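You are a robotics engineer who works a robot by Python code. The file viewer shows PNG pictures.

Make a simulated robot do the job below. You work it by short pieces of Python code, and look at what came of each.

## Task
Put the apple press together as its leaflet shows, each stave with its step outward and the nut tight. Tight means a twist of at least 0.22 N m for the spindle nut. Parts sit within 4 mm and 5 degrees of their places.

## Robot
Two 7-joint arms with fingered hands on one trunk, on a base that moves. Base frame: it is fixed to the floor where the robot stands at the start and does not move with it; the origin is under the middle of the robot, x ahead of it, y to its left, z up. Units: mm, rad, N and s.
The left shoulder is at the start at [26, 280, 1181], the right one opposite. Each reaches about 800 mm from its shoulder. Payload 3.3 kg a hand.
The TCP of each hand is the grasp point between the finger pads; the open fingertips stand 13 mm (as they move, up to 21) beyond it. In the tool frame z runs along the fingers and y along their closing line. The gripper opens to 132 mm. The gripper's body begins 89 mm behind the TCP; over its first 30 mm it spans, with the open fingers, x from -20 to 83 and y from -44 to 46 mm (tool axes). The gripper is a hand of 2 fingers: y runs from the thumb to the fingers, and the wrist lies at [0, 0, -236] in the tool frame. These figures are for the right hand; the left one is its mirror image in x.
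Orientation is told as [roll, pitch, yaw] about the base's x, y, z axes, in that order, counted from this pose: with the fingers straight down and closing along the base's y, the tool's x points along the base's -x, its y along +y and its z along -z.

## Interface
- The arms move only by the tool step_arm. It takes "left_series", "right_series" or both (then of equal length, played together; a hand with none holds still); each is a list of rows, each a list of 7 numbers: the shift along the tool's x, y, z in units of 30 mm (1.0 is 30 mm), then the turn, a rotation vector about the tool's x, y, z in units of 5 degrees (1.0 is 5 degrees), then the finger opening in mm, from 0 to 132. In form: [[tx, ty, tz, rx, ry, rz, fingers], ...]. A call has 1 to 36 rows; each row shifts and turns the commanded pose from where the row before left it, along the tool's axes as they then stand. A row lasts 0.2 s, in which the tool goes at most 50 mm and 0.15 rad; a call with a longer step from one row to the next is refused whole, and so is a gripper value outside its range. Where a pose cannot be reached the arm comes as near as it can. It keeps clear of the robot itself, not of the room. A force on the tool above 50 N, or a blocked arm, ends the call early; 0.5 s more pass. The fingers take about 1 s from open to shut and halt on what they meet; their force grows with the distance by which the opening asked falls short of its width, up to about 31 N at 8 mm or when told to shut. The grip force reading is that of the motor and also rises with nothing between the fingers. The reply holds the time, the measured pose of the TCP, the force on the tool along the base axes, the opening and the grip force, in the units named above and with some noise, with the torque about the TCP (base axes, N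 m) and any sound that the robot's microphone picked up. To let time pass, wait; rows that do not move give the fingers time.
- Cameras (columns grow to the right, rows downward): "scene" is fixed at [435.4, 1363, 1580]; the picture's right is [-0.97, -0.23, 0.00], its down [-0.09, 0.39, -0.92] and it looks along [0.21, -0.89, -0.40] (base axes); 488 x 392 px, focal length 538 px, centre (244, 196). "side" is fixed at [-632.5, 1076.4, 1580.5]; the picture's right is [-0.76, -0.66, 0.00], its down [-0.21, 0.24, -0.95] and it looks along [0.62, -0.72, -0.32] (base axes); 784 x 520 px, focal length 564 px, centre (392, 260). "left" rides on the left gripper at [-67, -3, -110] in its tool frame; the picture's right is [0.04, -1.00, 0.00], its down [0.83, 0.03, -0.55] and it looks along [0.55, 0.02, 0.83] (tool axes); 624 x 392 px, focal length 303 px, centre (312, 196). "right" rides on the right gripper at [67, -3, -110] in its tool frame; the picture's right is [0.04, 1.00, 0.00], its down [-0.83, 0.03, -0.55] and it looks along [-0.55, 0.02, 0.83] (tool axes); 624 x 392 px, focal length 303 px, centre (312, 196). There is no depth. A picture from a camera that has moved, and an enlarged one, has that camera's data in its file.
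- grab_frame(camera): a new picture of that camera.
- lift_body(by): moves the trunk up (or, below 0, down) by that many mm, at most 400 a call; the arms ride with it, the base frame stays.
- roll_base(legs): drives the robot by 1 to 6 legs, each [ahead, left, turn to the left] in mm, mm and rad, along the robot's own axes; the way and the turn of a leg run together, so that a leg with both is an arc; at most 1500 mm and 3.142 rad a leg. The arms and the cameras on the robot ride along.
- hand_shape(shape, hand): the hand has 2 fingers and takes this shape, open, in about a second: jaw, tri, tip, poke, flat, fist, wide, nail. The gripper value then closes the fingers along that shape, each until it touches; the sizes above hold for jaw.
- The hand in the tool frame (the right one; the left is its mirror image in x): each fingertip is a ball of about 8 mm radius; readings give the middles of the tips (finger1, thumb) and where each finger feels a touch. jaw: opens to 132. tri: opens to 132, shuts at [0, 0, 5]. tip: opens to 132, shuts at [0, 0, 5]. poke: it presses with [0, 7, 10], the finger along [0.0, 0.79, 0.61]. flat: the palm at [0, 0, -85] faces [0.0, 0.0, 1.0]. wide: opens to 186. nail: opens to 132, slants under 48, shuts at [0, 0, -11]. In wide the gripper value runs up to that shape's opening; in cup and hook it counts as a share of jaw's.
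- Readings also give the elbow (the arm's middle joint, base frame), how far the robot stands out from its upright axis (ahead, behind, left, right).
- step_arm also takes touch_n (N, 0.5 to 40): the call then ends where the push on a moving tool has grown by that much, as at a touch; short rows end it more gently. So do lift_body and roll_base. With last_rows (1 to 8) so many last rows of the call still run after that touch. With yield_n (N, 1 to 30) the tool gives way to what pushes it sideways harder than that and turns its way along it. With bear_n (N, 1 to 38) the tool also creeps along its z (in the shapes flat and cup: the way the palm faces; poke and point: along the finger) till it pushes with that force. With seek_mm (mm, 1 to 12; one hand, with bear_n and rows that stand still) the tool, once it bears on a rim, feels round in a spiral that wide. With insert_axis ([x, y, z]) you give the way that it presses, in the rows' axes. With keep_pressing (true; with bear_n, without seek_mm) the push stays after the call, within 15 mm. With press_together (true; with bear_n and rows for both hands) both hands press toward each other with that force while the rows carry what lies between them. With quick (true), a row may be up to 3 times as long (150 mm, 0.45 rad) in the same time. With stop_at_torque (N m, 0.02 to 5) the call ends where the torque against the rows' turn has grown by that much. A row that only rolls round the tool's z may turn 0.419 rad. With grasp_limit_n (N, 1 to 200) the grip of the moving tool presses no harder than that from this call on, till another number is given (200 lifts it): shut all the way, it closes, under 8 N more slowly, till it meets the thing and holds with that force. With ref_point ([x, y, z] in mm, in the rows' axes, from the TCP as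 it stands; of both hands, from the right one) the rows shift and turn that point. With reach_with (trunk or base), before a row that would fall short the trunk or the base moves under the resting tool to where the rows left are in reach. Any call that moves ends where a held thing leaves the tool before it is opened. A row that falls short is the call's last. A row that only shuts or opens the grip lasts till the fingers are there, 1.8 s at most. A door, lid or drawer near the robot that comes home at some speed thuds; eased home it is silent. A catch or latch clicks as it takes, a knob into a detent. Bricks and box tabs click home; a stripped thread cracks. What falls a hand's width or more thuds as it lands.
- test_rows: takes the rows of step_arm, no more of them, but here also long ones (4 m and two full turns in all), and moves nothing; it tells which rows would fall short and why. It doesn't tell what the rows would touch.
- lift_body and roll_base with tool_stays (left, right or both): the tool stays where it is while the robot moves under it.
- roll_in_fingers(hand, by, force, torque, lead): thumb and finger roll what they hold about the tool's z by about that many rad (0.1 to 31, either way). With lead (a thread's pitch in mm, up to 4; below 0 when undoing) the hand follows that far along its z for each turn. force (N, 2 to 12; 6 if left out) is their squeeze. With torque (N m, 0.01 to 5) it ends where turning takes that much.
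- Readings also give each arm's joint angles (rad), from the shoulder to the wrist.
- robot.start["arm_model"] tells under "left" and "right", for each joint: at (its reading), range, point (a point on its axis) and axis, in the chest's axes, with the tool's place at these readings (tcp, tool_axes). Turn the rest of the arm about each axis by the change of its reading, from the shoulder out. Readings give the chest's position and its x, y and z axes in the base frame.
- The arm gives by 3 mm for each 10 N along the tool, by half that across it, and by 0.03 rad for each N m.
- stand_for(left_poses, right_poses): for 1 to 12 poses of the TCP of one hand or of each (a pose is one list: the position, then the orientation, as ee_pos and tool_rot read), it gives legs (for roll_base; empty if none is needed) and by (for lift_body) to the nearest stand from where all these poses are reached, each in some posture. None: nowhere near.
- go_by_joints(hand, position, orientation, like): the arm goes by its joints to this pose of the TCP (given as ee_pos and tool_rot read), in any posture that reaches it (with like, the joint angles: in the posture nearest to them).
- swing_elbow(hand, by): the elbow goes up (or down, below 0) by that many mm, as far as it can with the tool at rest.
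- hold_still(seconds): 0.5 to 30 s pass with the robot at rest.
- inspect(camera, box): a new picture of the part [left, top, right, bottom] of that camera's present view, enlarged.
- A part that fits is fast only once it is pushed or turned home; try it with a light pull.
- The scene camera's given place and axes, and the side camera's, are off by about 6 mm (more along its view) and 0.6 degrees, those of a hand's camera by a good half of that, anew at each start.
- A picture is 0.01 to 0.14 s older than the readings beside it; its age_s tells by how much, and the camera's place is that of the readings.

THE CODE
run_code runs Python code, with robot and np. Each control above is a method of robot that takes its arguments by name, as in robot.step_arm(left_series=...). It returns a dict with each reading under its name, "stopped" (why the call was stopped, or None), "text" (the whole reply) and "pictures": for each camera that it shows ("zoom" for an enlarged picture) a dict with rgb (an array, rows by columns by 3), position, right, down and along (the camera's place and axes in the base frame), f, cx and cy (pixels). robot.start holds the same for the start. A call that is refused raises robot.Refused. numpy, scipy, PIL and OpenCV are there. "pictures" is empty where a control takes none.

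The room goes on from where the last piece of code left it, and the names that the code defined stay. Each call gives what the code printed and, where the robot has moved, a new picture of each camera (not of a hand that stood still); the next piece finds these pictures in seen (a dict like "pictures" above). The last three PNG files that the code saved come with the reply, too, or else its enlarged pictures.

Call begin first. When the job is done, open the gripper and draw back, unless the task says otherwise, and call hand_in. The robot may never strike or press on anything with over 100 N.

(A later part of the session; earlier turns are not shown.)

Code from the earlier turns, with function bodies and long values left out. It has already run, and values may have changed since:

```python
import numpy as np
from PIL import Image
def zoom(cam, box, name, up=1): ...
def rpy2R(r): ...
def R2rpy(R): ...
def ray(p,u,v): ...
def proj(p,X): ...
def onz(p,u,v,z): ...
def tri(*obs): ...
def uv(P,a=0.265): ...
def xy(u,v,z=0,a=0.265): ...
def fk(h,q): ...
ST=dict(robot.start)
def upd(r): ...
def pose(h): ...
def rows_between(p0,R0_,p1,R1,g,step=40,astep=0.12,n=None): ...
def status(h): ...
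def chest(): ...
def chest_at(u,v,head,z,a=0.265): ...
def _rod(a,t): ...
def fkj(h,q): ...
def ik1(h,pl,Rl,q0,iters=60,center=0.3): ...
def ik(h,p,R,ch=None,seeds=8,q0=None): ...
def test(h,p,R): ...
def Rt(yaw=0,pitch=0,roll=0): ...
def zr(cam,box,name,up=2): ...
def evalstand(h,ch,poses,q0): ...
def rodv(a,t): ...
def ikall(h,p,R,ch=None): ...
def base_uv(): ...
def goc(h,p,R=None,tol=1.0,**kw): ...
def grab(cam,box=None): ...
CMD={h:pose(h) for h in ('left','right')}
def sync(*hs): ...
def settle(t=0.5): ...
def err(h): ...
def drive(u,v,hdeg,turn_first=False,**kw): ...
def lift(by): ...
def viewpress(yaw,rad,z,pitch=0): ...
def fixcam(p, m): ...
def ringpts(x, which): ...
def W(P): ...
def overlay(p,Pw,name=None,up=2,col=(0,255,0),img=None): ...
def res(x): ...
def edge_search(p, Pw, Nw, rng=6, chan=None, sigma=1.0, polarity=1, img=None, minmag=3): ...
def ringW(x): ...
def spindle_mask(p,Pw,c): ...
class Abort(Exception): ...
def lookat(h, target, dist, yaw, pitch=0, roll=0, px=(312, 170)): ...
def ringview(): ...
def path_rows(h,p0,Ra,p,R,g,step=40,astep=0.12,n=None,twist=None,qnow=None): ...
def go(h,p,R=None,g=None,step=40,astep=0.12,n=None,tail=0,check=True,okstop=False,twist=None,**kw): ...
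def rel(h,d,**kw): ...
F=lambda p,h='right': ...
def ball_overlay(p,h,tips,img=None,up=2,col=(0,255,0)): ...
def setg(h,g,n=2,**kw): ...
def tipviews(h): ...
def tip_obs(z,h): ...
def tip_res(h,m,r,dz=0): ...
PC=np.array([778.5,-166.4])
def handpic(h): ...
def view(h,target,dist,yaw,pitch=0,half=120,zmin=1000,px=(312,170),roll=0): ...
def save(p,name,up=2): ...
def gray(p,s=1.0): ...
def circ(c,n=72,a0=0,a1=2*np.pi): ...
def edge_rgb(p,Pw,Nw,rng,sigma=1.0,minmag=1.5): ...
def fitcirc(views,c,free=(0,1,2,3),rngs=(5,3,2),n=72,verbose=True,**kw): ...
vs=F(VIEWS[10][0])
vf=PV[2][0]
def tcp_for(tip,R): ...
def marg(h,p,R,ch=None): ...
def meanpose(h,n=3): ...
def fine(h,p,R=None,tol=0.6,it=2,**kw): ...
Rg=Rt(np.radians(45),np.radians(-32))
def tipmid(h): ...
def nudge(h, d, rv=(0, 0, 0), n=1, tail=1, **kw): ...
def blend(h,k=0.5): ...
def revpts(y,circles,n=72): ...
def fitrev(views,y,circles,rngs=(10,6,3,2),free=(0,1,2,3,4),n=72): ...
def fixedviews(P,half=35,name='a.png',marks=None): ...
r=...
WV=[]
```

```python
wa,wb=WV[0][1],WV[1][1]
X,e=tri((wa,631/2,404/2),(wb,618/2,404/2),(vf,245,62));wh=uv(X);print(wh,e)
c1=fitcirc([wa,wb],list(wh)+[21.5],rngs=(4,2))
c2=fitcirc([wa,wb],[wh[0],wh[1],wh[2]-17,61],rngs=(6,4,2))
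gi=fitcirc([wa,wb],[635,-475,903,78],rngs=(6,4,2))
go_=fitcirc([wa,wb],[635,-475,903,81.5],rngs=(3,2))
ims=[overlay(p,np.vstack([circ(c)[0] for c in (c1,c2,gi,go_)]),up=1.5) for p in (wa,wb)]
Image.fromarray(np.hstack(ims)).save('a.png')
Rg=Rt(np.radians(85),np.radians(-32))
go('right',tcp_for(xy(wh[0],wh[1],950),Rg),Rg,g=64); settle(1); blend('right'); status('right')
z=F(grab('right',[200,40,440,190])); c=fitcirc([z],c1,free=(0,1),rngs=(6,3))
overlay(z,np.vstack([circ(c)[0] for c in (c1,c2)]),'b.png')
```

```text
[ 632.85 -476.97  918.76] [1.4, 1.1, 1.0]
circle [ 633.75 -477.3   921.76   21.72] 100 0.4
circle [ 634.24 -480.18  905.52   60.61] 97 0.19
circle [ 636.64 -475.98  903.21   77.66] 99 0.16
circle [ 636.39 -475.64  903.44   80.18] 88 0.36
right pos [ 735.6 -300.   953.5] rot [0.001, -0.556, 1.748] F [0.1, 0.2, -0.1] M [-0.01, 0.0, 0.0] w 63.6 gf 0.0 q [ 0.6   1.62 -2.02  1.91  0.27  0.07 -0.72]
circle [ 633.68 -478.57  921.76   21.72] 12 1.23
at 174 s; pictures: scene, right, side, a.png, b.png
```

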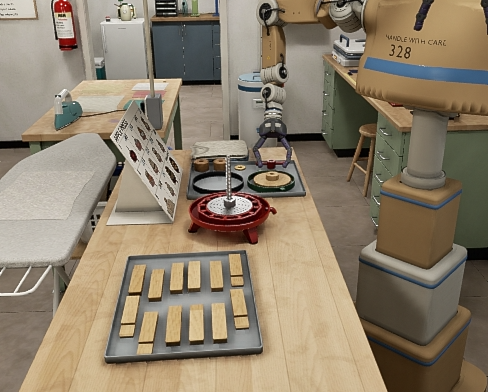

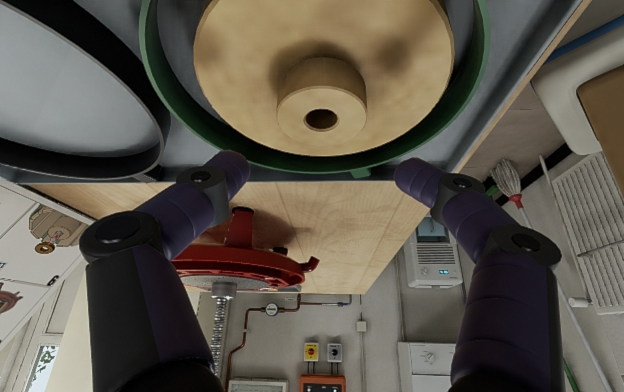

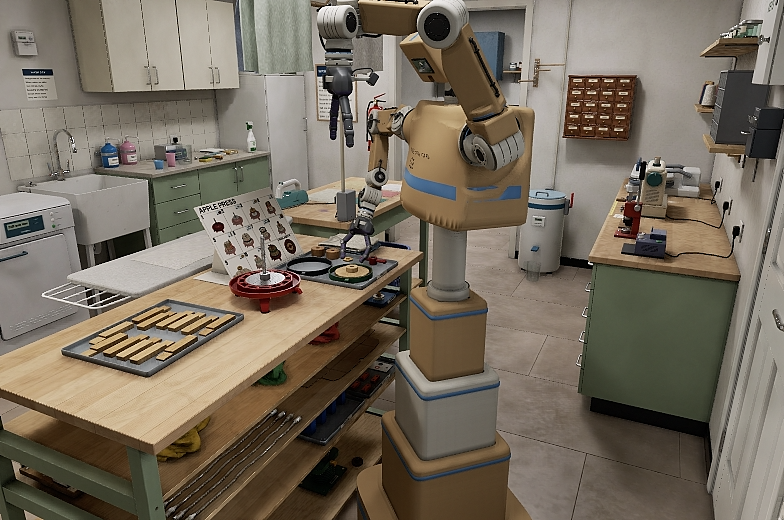

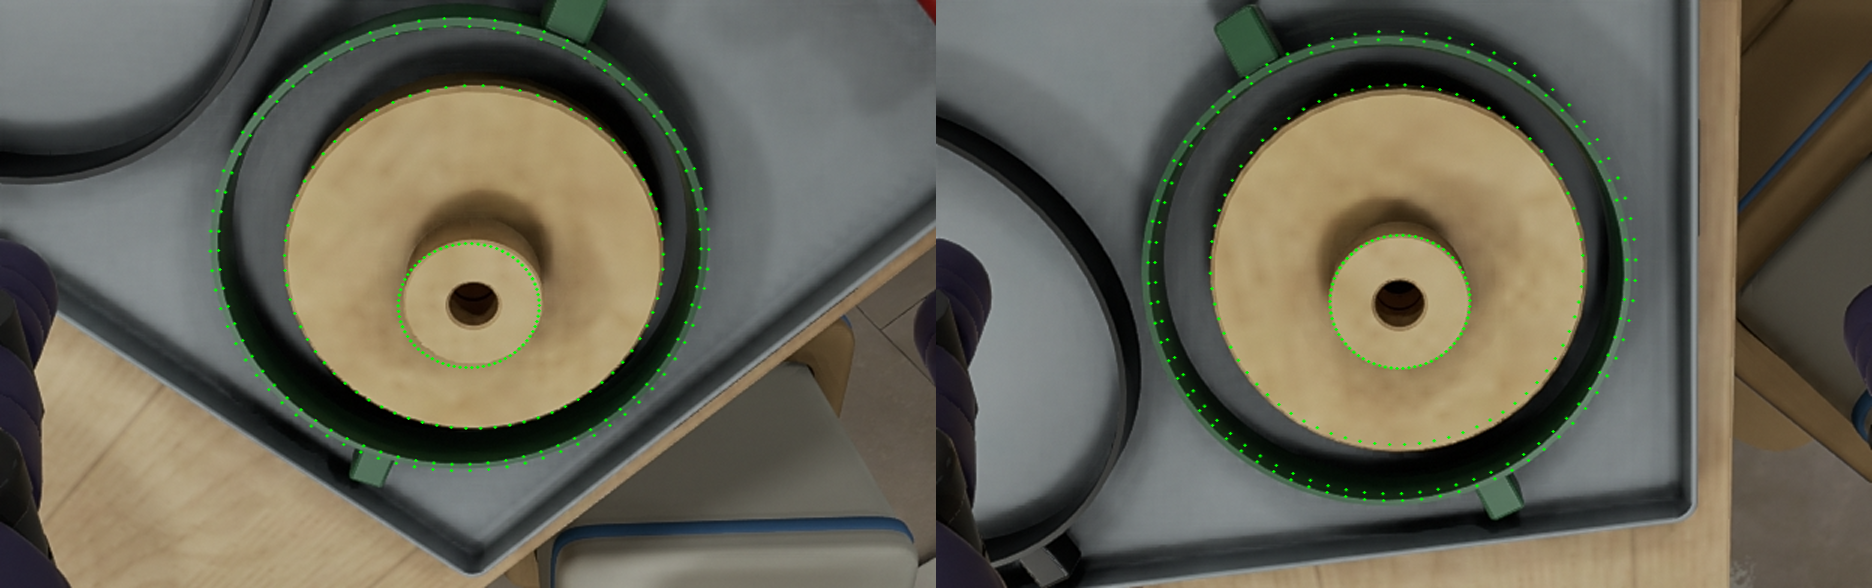

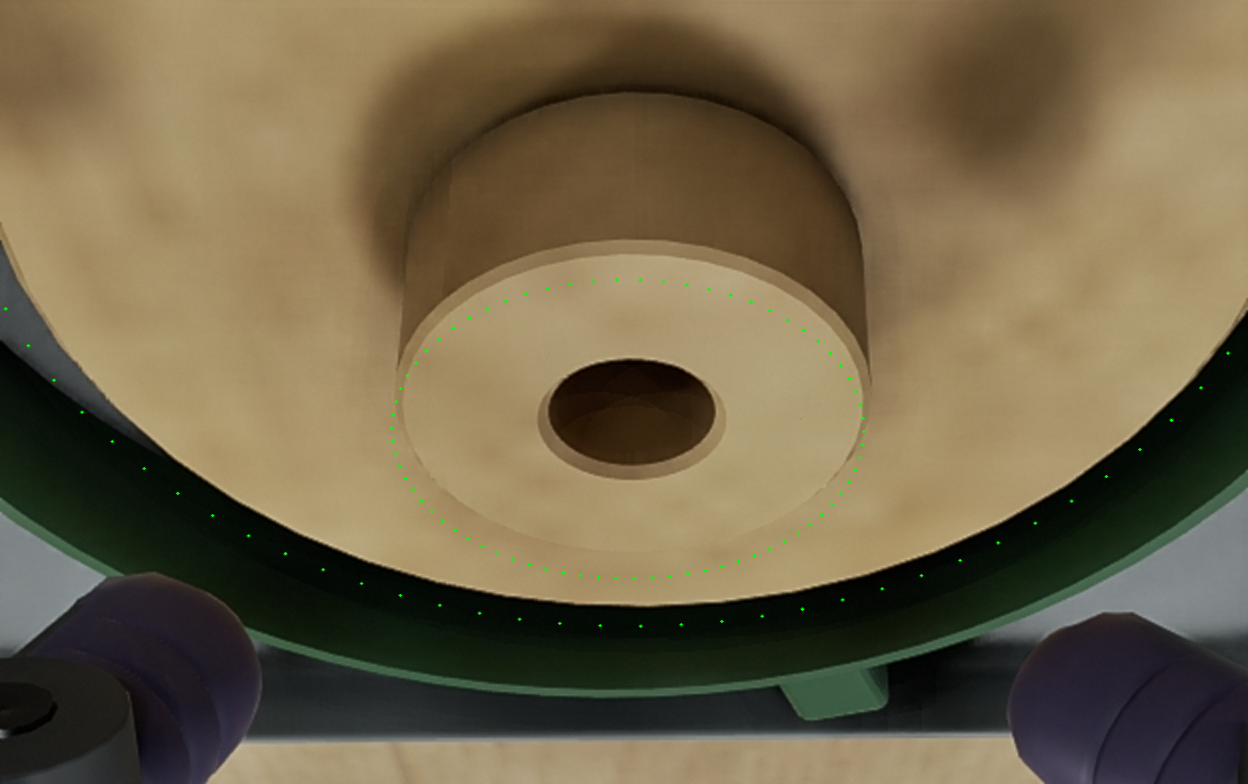

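```python
X,e=tri((wa,631/2,404/2),(wb,618/2,404/2),(vf,245,62),(z,632/2,412/2),(vs,143/2,268/2));wh=uv(X);print(wh,e)
c1=fitcirc([z,wa,wb],list(wh)+[21.3],rngs=(4,2))
c2=fitcirc([z,wa,wb],[wh[0],wh[1],wh[2]-18,61],rngs=(8,6,4,2))
ims=[overlay(p,np.vstack([circ(c)[0] for c in (c1,c2)]),up=1.5) for p in (z,wb)]
Image.fromarray(np.hstack(ims)).save('a.png')
```

```text
[ 632.75 -477.13  918.33] [1.1, 1.3, 1.2, 0.9, 0.8]
circle [ 633.23 -478.43  919.65   21.15] 146 0.32
circle [ 632.67 -478.53  900.86   61.72] 118 0.26
at 174 s; pictures: a.png
```

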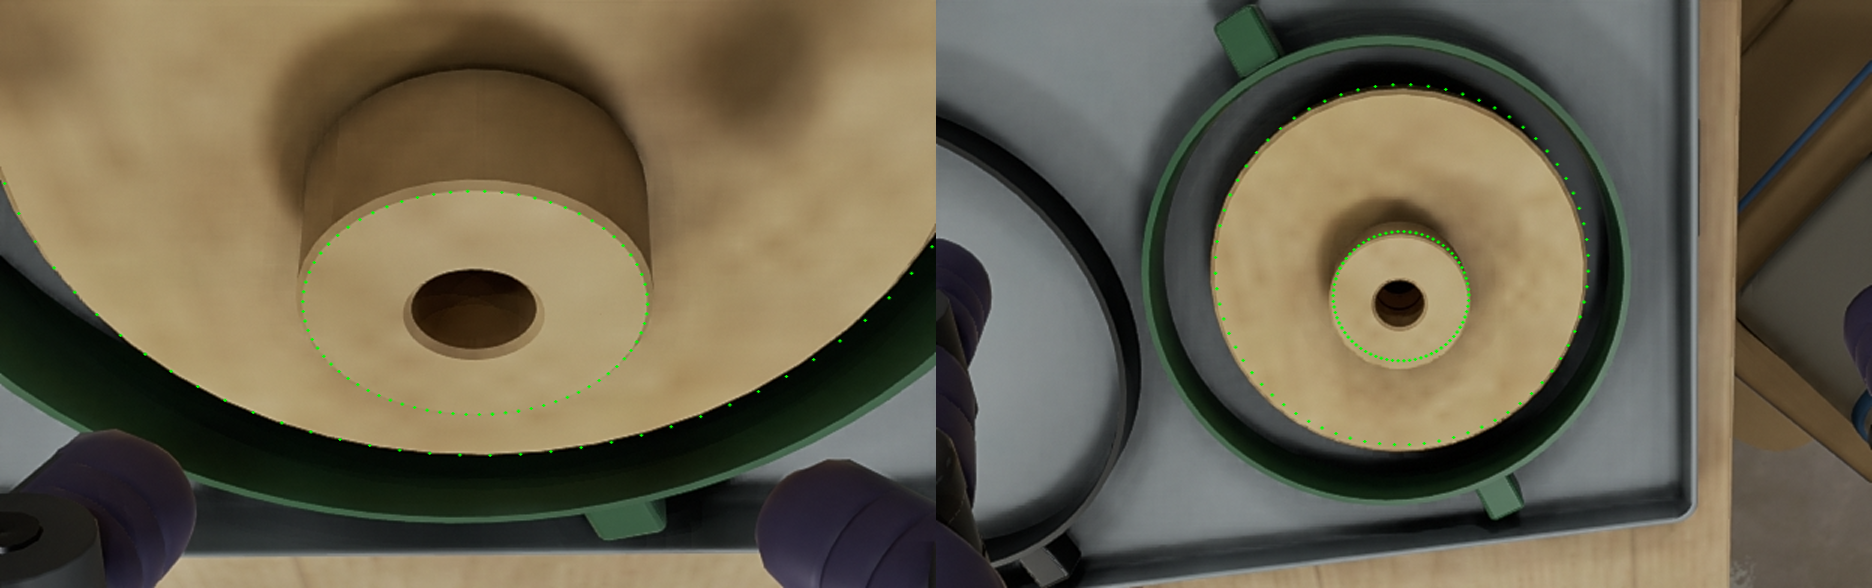

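```python
tg=np.array([632.9,-477.6,911.0])
go('right',tcp_for(xy(tg[0],tg[1],922),Rg),Rg,step=10,g=60); settle(); print(tipmid('right')); blend('right')
r=go('right',tcp_for(xy(*tg),Rg),Rg,step=3,touch_n=3); settle(); print(tipmid('right'))
r=setg('right',0,3,grasp_limit_n=20); status('right'); print(ST.get('right_touch'))
rel('right',[0,0,45],step=8); settle(1); status('right'); print(ST.get('right_touch'))
z=F(grab('right',[170,10,470,230]));t=tipmid('right')
WOOD=[(0,21.1),(-18.3,61.7)]
y=fitrev([z],np.r_[t+[0,0,8],0,0],WOOD,rngs=(14,10,6,3,2)); print(t, y[:3]-t)
overlay(z,revpts(y,WOOD)[0],'a.png')
```

```text
[ 632.15 -476.3   920.95]
STOPPED: stopped in row 4 (right hand): the force on the tool changed by as much as was asked; the commanded pose now lies on the row's line, as far along as the tool got
[ 632.67 -477.47  912.45]
right pos [ 736.  -297.9  916.5] rot [-0.001, -0.556, 1.746] F [0.0, -0.5, -0.1] M [-0.02, 0.0, -0.03] w 38.8 gf 8.8 q [ 0.55  1.48 -2.05  1.77  0.37  0.07 -0.68]
[[1.4, 21.8, 3.8], [-1.0, -20.6, 5.3]]
right pos [ 734.6 -297.9  961.2] rot [0.001, -0.556, 1.748] F [0.9, 0.3, -1.8] M [0.04, 0.03, 0.04] w 38.4 gf 19.9 q [ 0.59  1.65 -1.98  1.94  0.24  0.07 -0.73]
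[[1.0, 21.3, 4.0], [-0.5, -20.2, 5.0]]
rev [ 630.41 -479.99  966.38] [-0.41  1.  ] 84 0.38
[ 631.16 -477.27  956.95] [-0.75 -2.72  9.43]
at 182 s; pictures: scene, right, side, a.png
```

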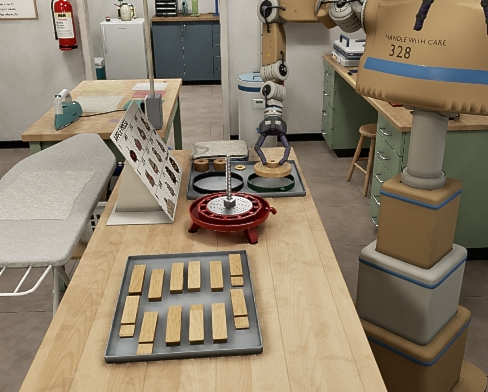

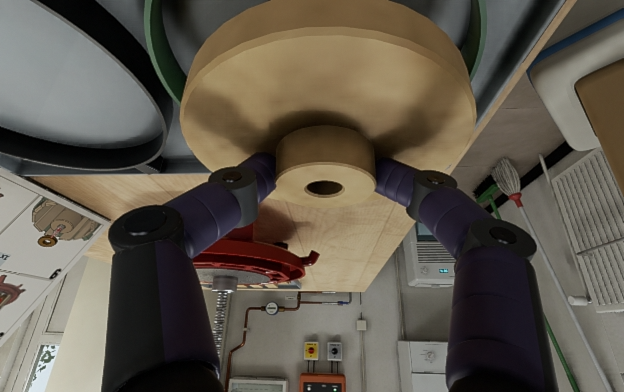

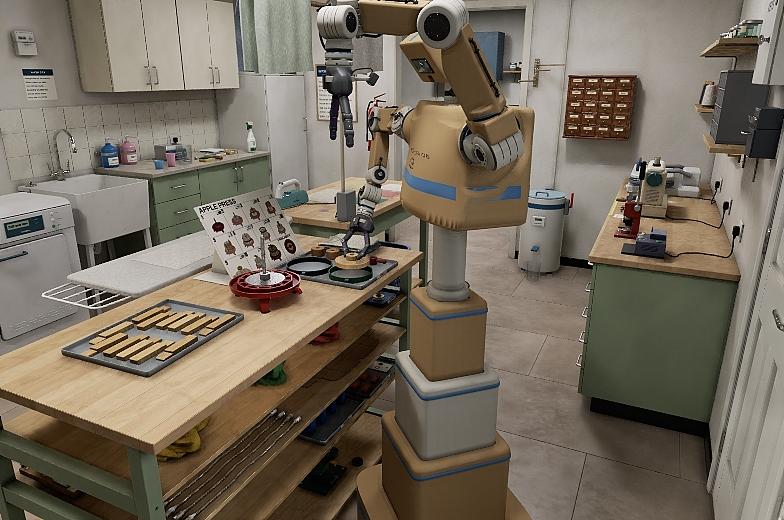

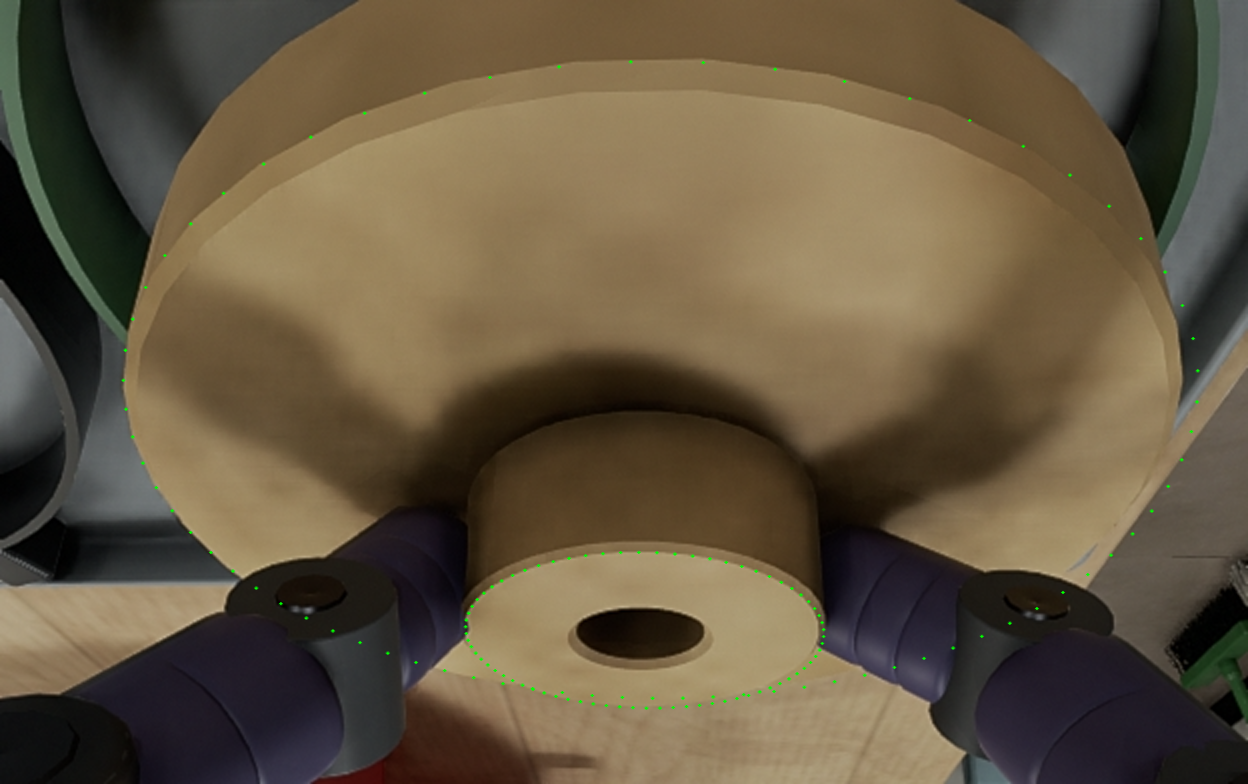

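```python
blend('right')
go('right',tcp_for(xy(650,-470,1020),Rg),Rg,step=25)
go('right',tcp_for(xy(760,-360,1155),Rg),Rg,step=25)
go('right',tcp_for(xy(*PC,1155),Rg),Rg,step=25); settle(1); blend('right')
go('right',tcp_for(xy(*PC,1134),Rg),Rg,step=6); settle(1); print(tipmid('right'),err('right')); status('right')
fv=fixedviews(xy(*PC,1100),marks=np.array([xy(*PC,zz) for zz in range(1030,1170,10)]))
```

```text
[ 776.67 -167.85 1134.27] (array([-1.82, -1.47,  0.26]), array([ 0.23,  0.19, -0.11]))
right pos [ 794.    38.8 1138.5] rot [0.003, -0.563, 1.745] F [0.5, 0.3, -2.1] M [0.02, 0.0, 0.0] w 38.4 gf 19.6 q [ 1.1   0.98 -0.94  1.6  -1.24 -0.15 -0.24]
at 191 s; pictures: scene, right, side, a.png
```

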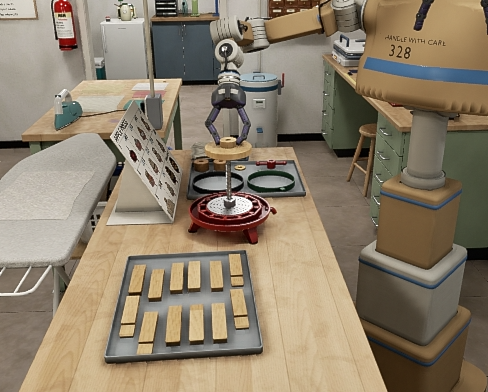

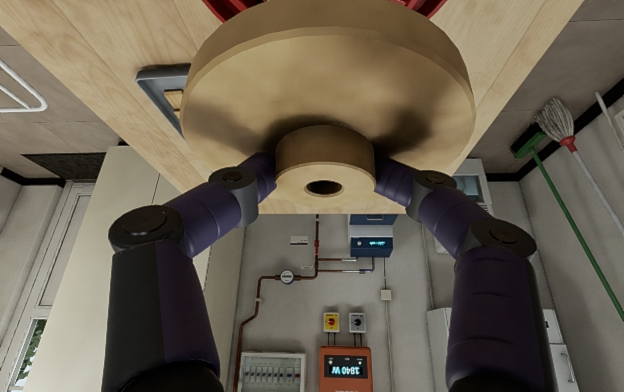

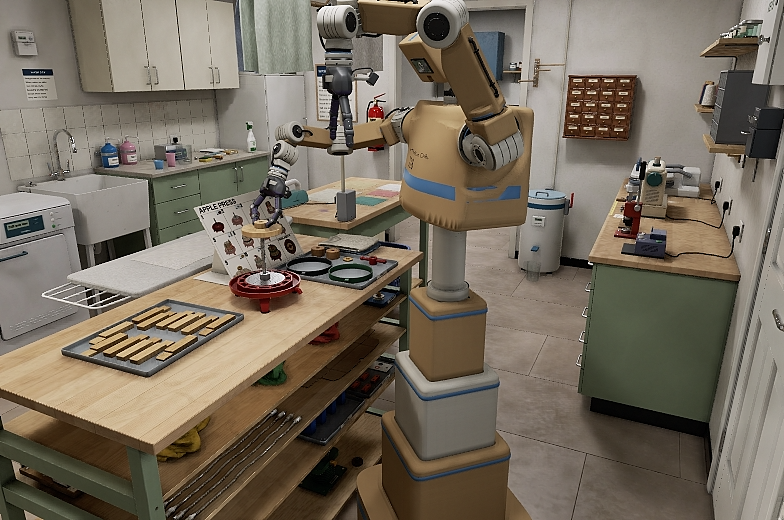

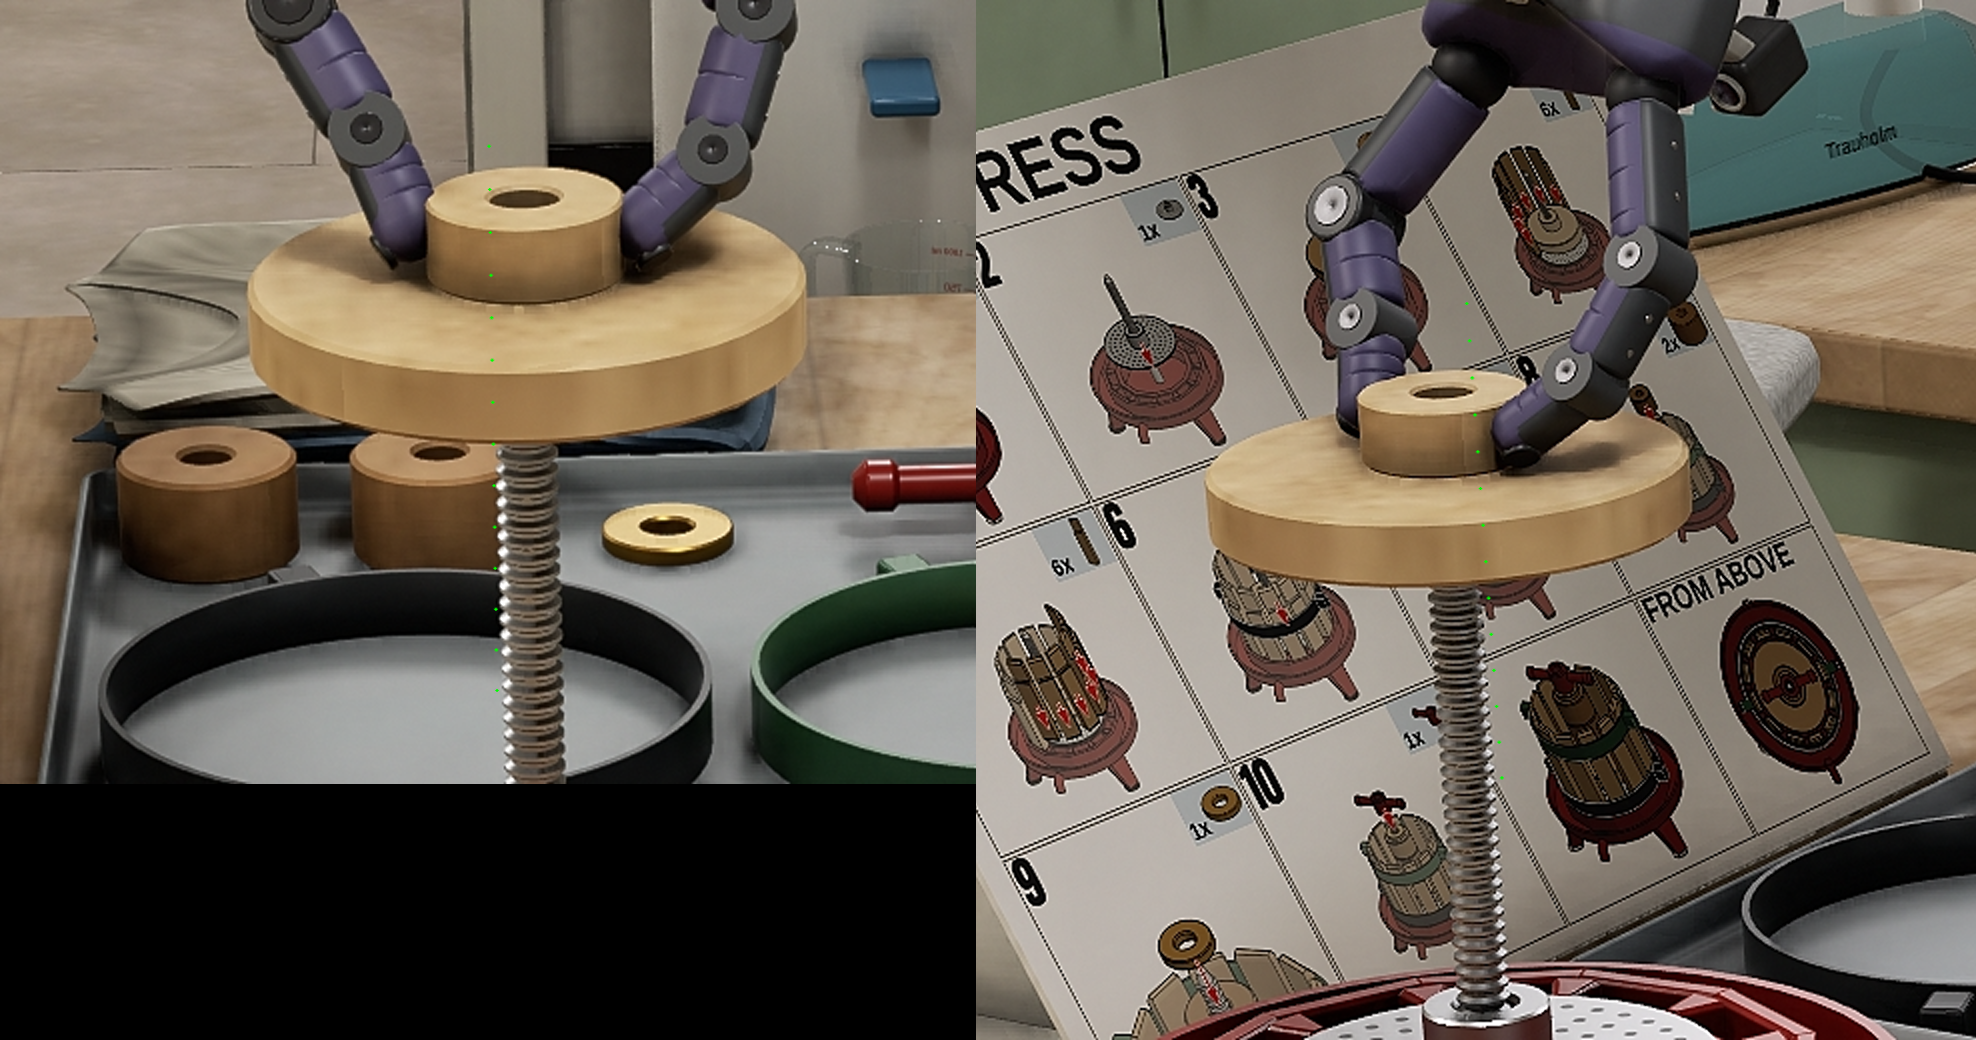

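```python
blend('right',0.4)
r=go('right',tcp_for(xy(*PC,1085),Rg),Rg,step=3,touch_n=5); print(tipmid('right'),ST['right_contact_force'])
if not r['stopped']:
    r=go('right',tcp_for(xy(*PC,1010),Rg),Rg,step=5,touch_n=6); print(tipmid('right'),ST['right_contact_force'])
if not r['stopped']:
    r=go('right',tcp_for(xy(*PC,988),Rg),Rg,step=2,touch_n=5); print(tipmid('right'),ST['right_contact_force'])
settle(); status('right')
fv=fixedviews(xy(*PC,1000),half=110)
```

```text
[ 777.05 -163.4  1085.07] [0.1, -0.7, -1.4]
[ 776.11 -165.33 1011.17] [0.9, 0.0, -1.4]
STOPPED: stopped in row 8 (right hand): the force on the tool changed by as much as was asked; the commanded pose now lies on the row's line, as far along as the tool got
[ 778.1  -164.93  998.97] [0.7, 0.8, -0.2]
right pos [ 794.2   41.8 1003.2] rot [0.002, -0.562, 1.744] F [1.2, 0.4, -0.3] M [0.05, 0.0, -0.04] w 38.4 gf 19.6 q [ 0.84  0.88 -1.03  1.36 -0.88 -0.17 -0.53]
at 200 s; pictures: scene, right, side, a.png
```

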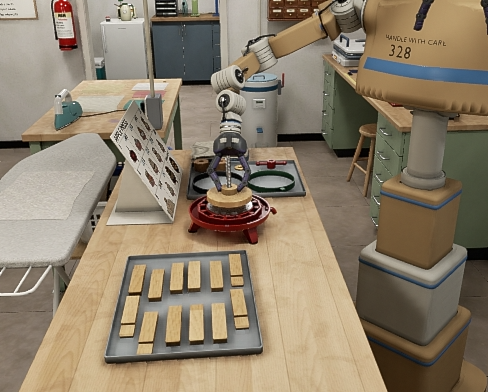

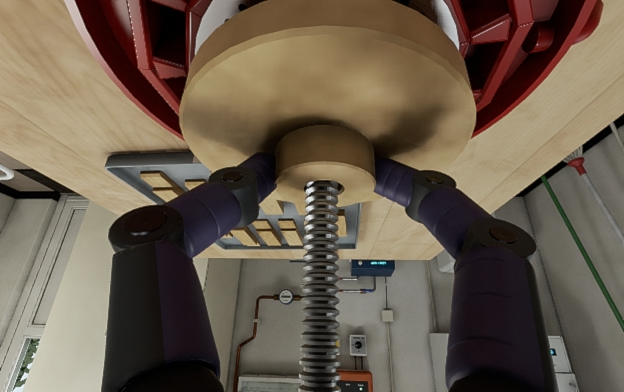

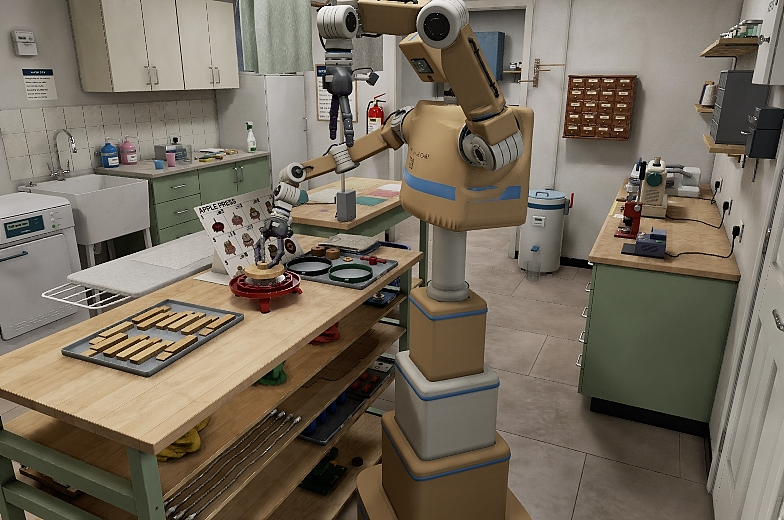

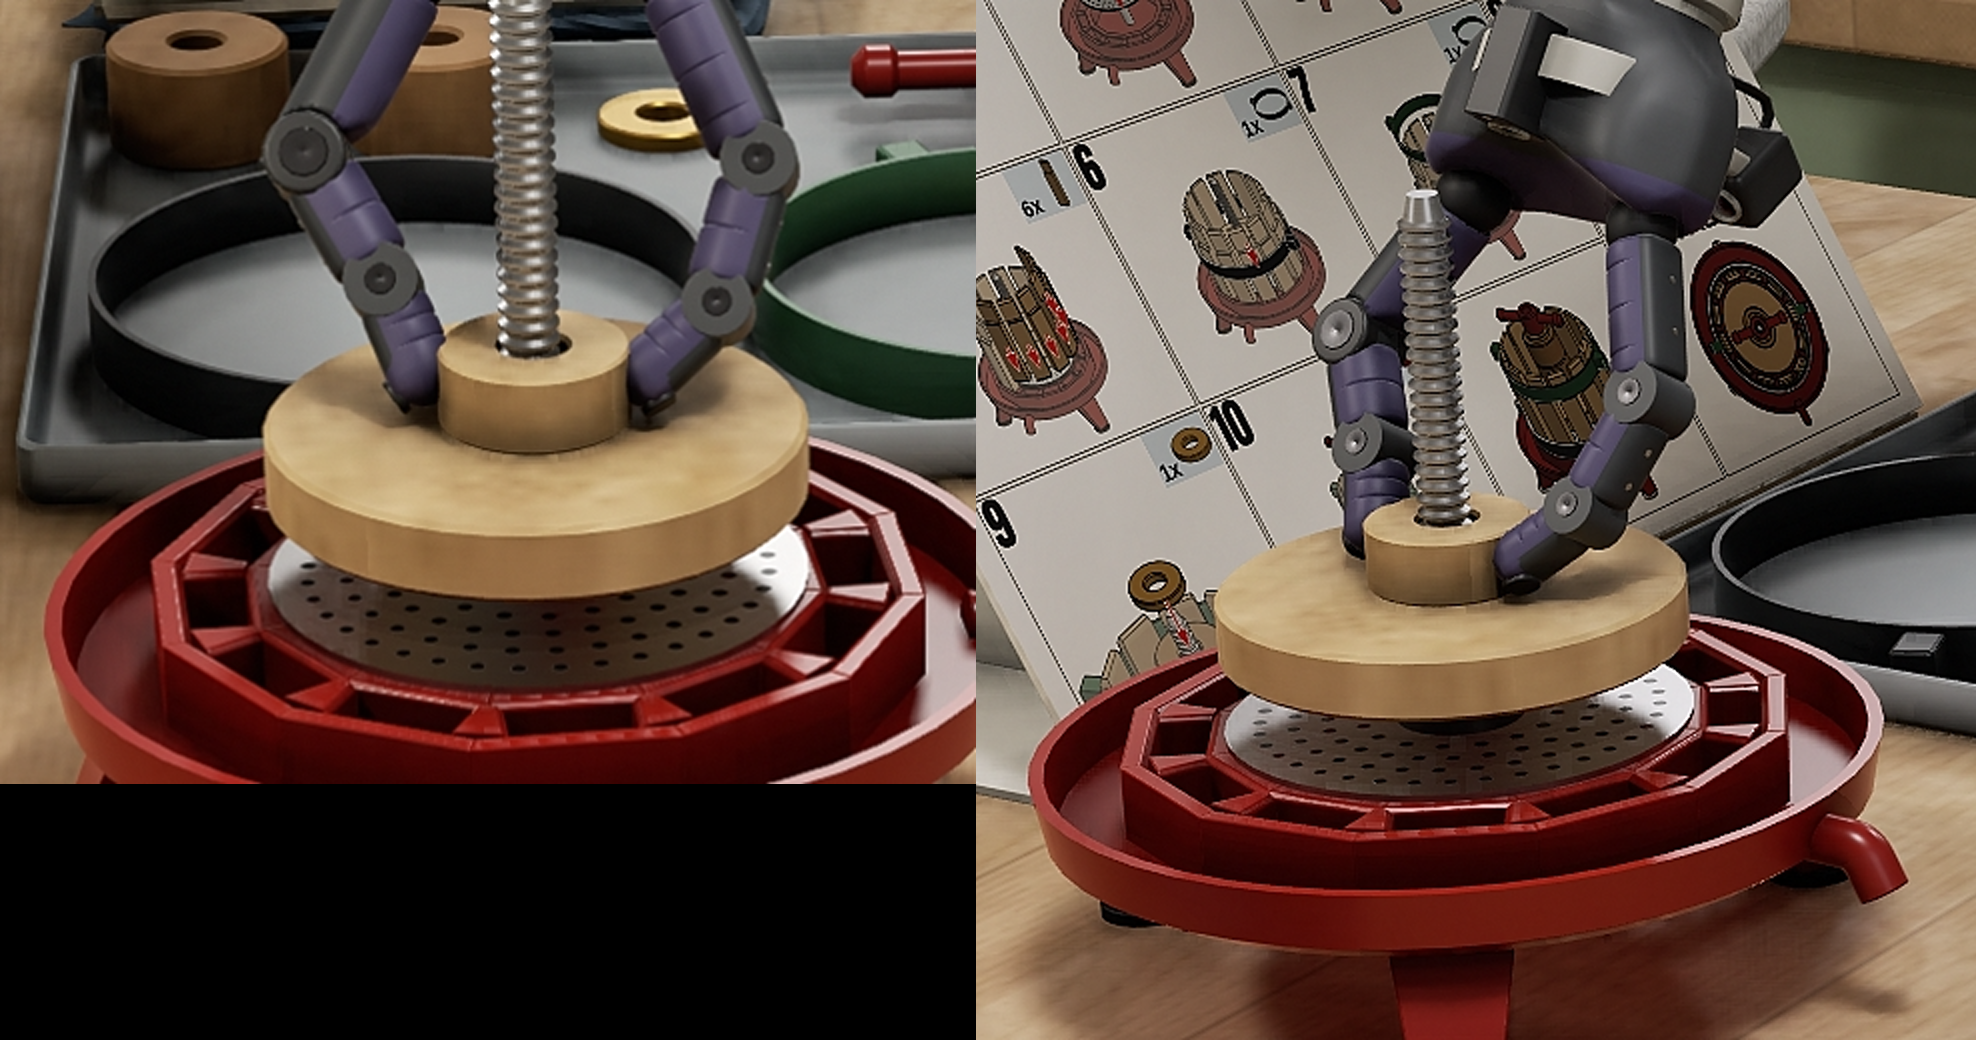

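```python
setg('right',62,2,grasp_limit_n=200)
go('right',CMD['right'][0]-Rg[:,2]*70+[0,0,10],step=15)
go('right',xy(780,-300,1180),Rt(np.radians(45),0),g=132)
drive(195,60,45)
SV=[]
for tgt,dist,yaw,pitch in ((xy(810,85,895),270,0,10),(xy(810,85,895),270,-55,5),(xy(900,85,895),300,20,0)):
    print(uv(lookat('right',tgt,dist,yaw,pitch)[0]))
    try:
        SV.append(view('right',tgt,dist,yaw,pitch,half=130)); status('right')
    except Abort as e: print(e)
for i,w in enumerate(SV): save(w[1],'abc'[i]+'.png')
```

```text
base [199.67  65.28  45.78]
[ 770.66   83.29 1030.86]
right pos [ 722.5  281.4 1029.9] rot [-0.002, 0.175, 0.267] F [0.3, -0.6, -0.2] M [-0.02, -0.01, -0.02] w 132.0 gf 0.1 q [ 1.57  0.72 -2.04  1.16 -1.18  0.35  1.26]
[ 779.33  125.82 1026.91]
right pos [ 721.2  323.9 1028.2] rot [-0.001, 0.091, -0.696] F [0.5, 0.0, 0.1] M [0.0, 0.01, -0.03] w 132.0 gf 0.0 q [ 1.44  0.73 -1.75  1.18 -1.23  0.08  2.22]
[ 828.68   56.67 1048.29]
right pos [ 785.7  269.4 1048.1] rot [-0.001, 0.003, 0.613] F [0.1, -0.5, -0.3] M [-0.01, -0.02, 0.0] w 132.0 gf 0.0 q [ 1.65  0.81 -2.11  1.19 -1.14  0.22  0.87]
at 220 s; pictures: scene, right, left, side, a.png, b.png, c.png
```

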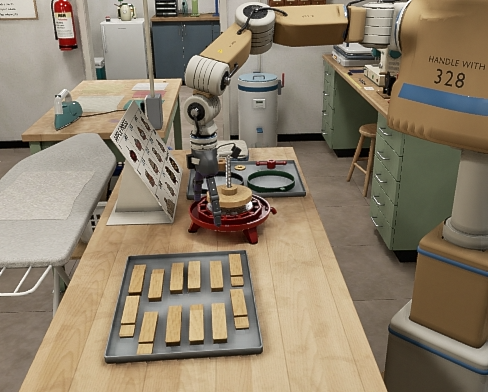

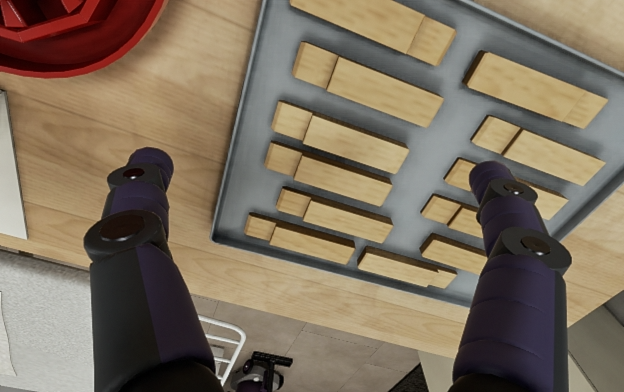

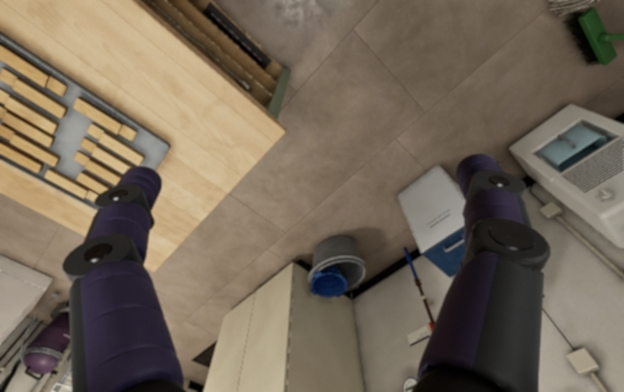

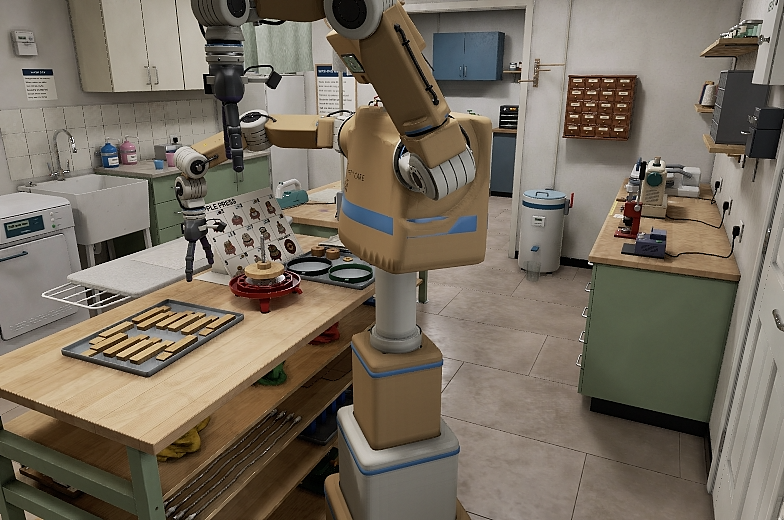

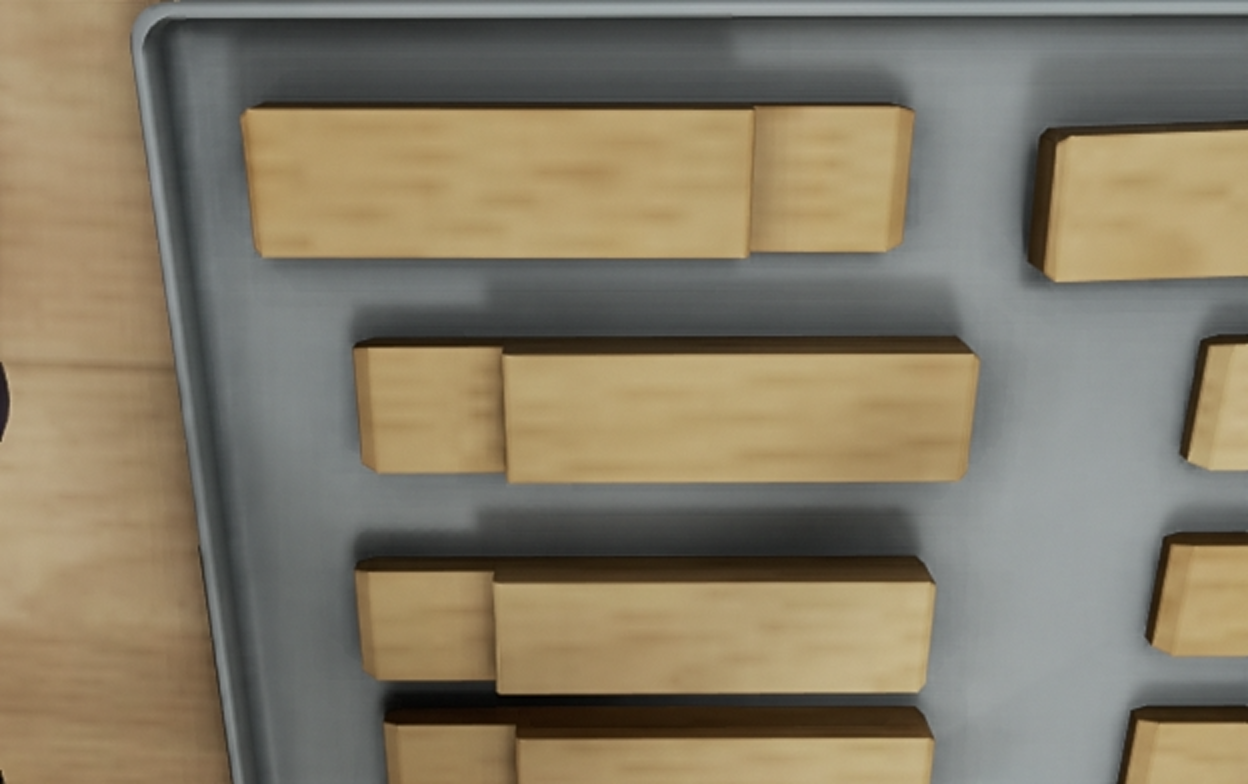

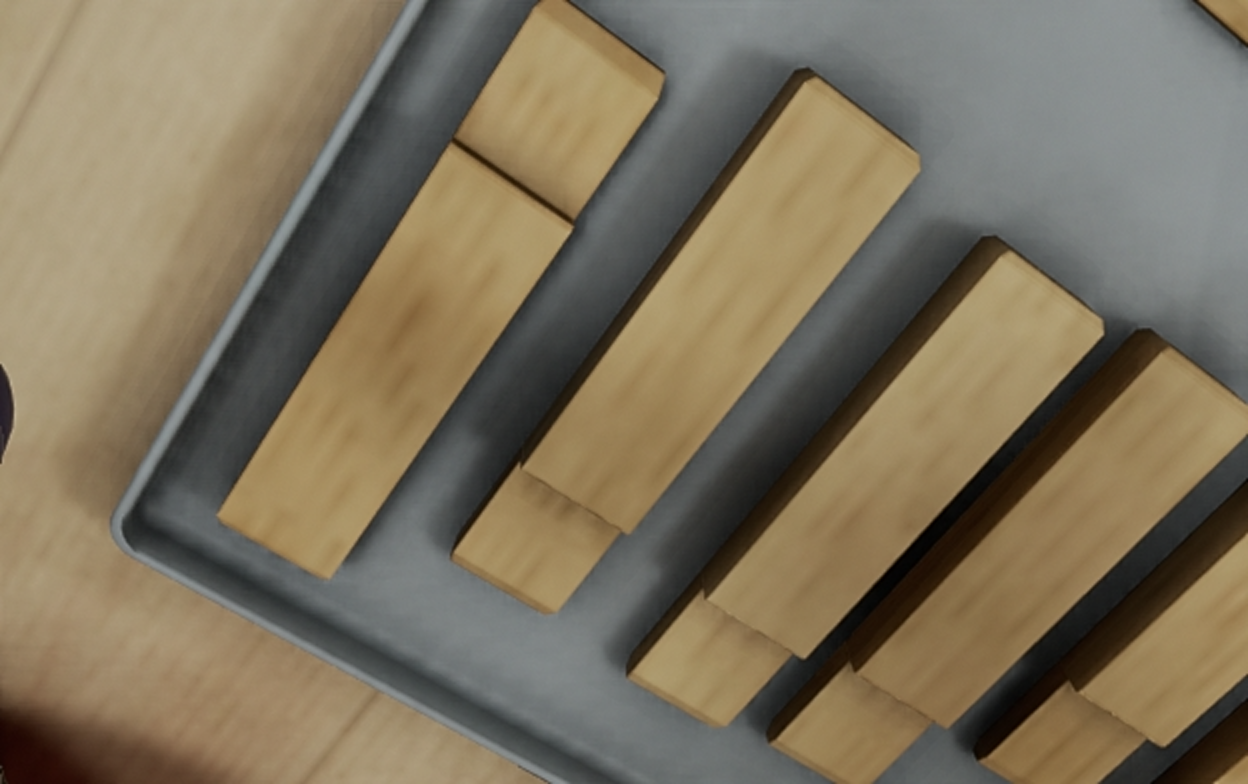

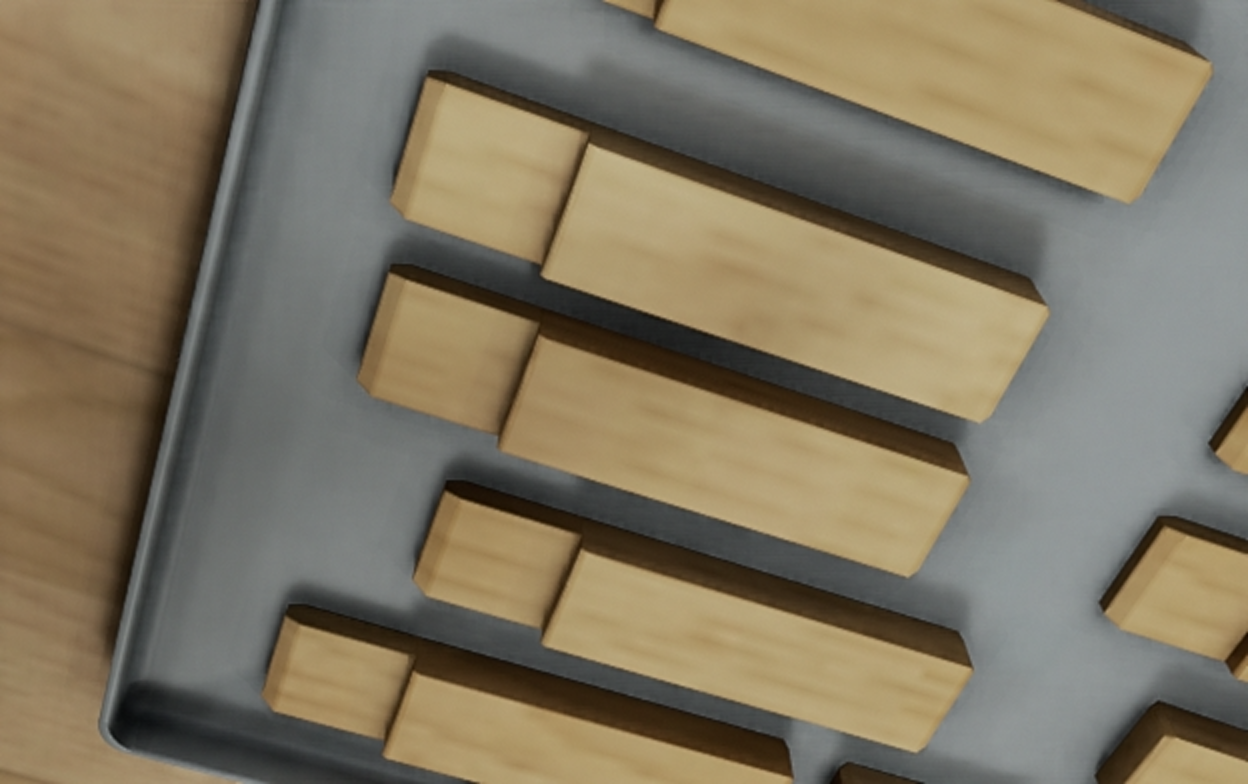

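```python
print(ST['chest position'],ST['trunk travel left (down, up)'])
a_,b_,c_=[s[1] for s in SV]
def T2(*o):
    X,e=tri(*[(p,u/2,v/2) for p,u,v in o]); return uv(X),e
print('st2 step near',T2((a_,505,353),(b_,523,468)))
print('st2 step far',T2((a_,508,483),(b_,625,533),(c_,657,30)))
print('st2 foot far',T2((a_,962,481),(b_,918,172),(c_,1131,204)))
print('st3 step near',T2((a_,496,583),(b_,706,598),(c_,590,143)))
print('st3 step far',T2((a_,498,694),(b_,803,658),(c_,542,276)))
print('st3 foot far',T2((a_,920,692),(b_,1101,336),(c_,982,421)))
print('st3 thin step near',T2((a_,494,571),(b_,703,590),(c_,588,132)))
print('st3 thin top far (chamfer start)',T2((a_,376,680),(b_,724,726),(c_,406,219)))
print('st3 thin top near (chamfer start)',T2((a_,370,571),(c_,443,80)))
print('st3 bottom near foot',T2((a_,916,557),(b_,986,237),(c_,1030,279)))
print('st3 tip near bottom',T2((a_,357,565),(b_,627,670),(c_,429,73)))
print('tray rim',T2((a_,140,30),(b_,118,530)))
```

```text
[179.8, 117.7, 1427.1] [-710.0, 51.0]
st2 step near (array([801.31,  59.84, 899.49]), [0.1, 0.1])
st2 step far (array([828.55,  60.77, 900.41]), [0.5, 0.6, 0.2])
st2 foot far (array([824.28, 155.47, 901.64]), [0.4, 0.1, 0.3])
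st3 step near (array([852.93,  58.  , 898.74]), [0.6, 0.0, 0.7])
st3 step far (array([880.79,  59.  , 899.04]), [0.6, 0.2, 0.5])
st3 foot far (array([875.53, 153.84, 901.25]), [0.4, 0.3, 0.6])
st3 thin step near (array([852.6 ,  57.31, 894.19]), [0.3, 0.4, 0.7])
st3 thin top far (chamfer start) (array([881.34,  30.66, 894.27]), [0.3, 0.2, 0.1])
st3 thin top near (chamfer start) (array([854.37,  29.15, 891.9 ]), [0.8, 0.8])
st3 bottom near foot (array([849.43, 153.4 , 885.29]), [0.3, 0.4, 0.6])
st3 tip near bottom (array([855.24,  25.96, 887.82]), [0.3, 0.2, 0.5])
tray rim (array([741.28,  -8.54, 896.01]), [1.5, 1.5])
at 220 s; pictures: none, as the robot has not moved
```

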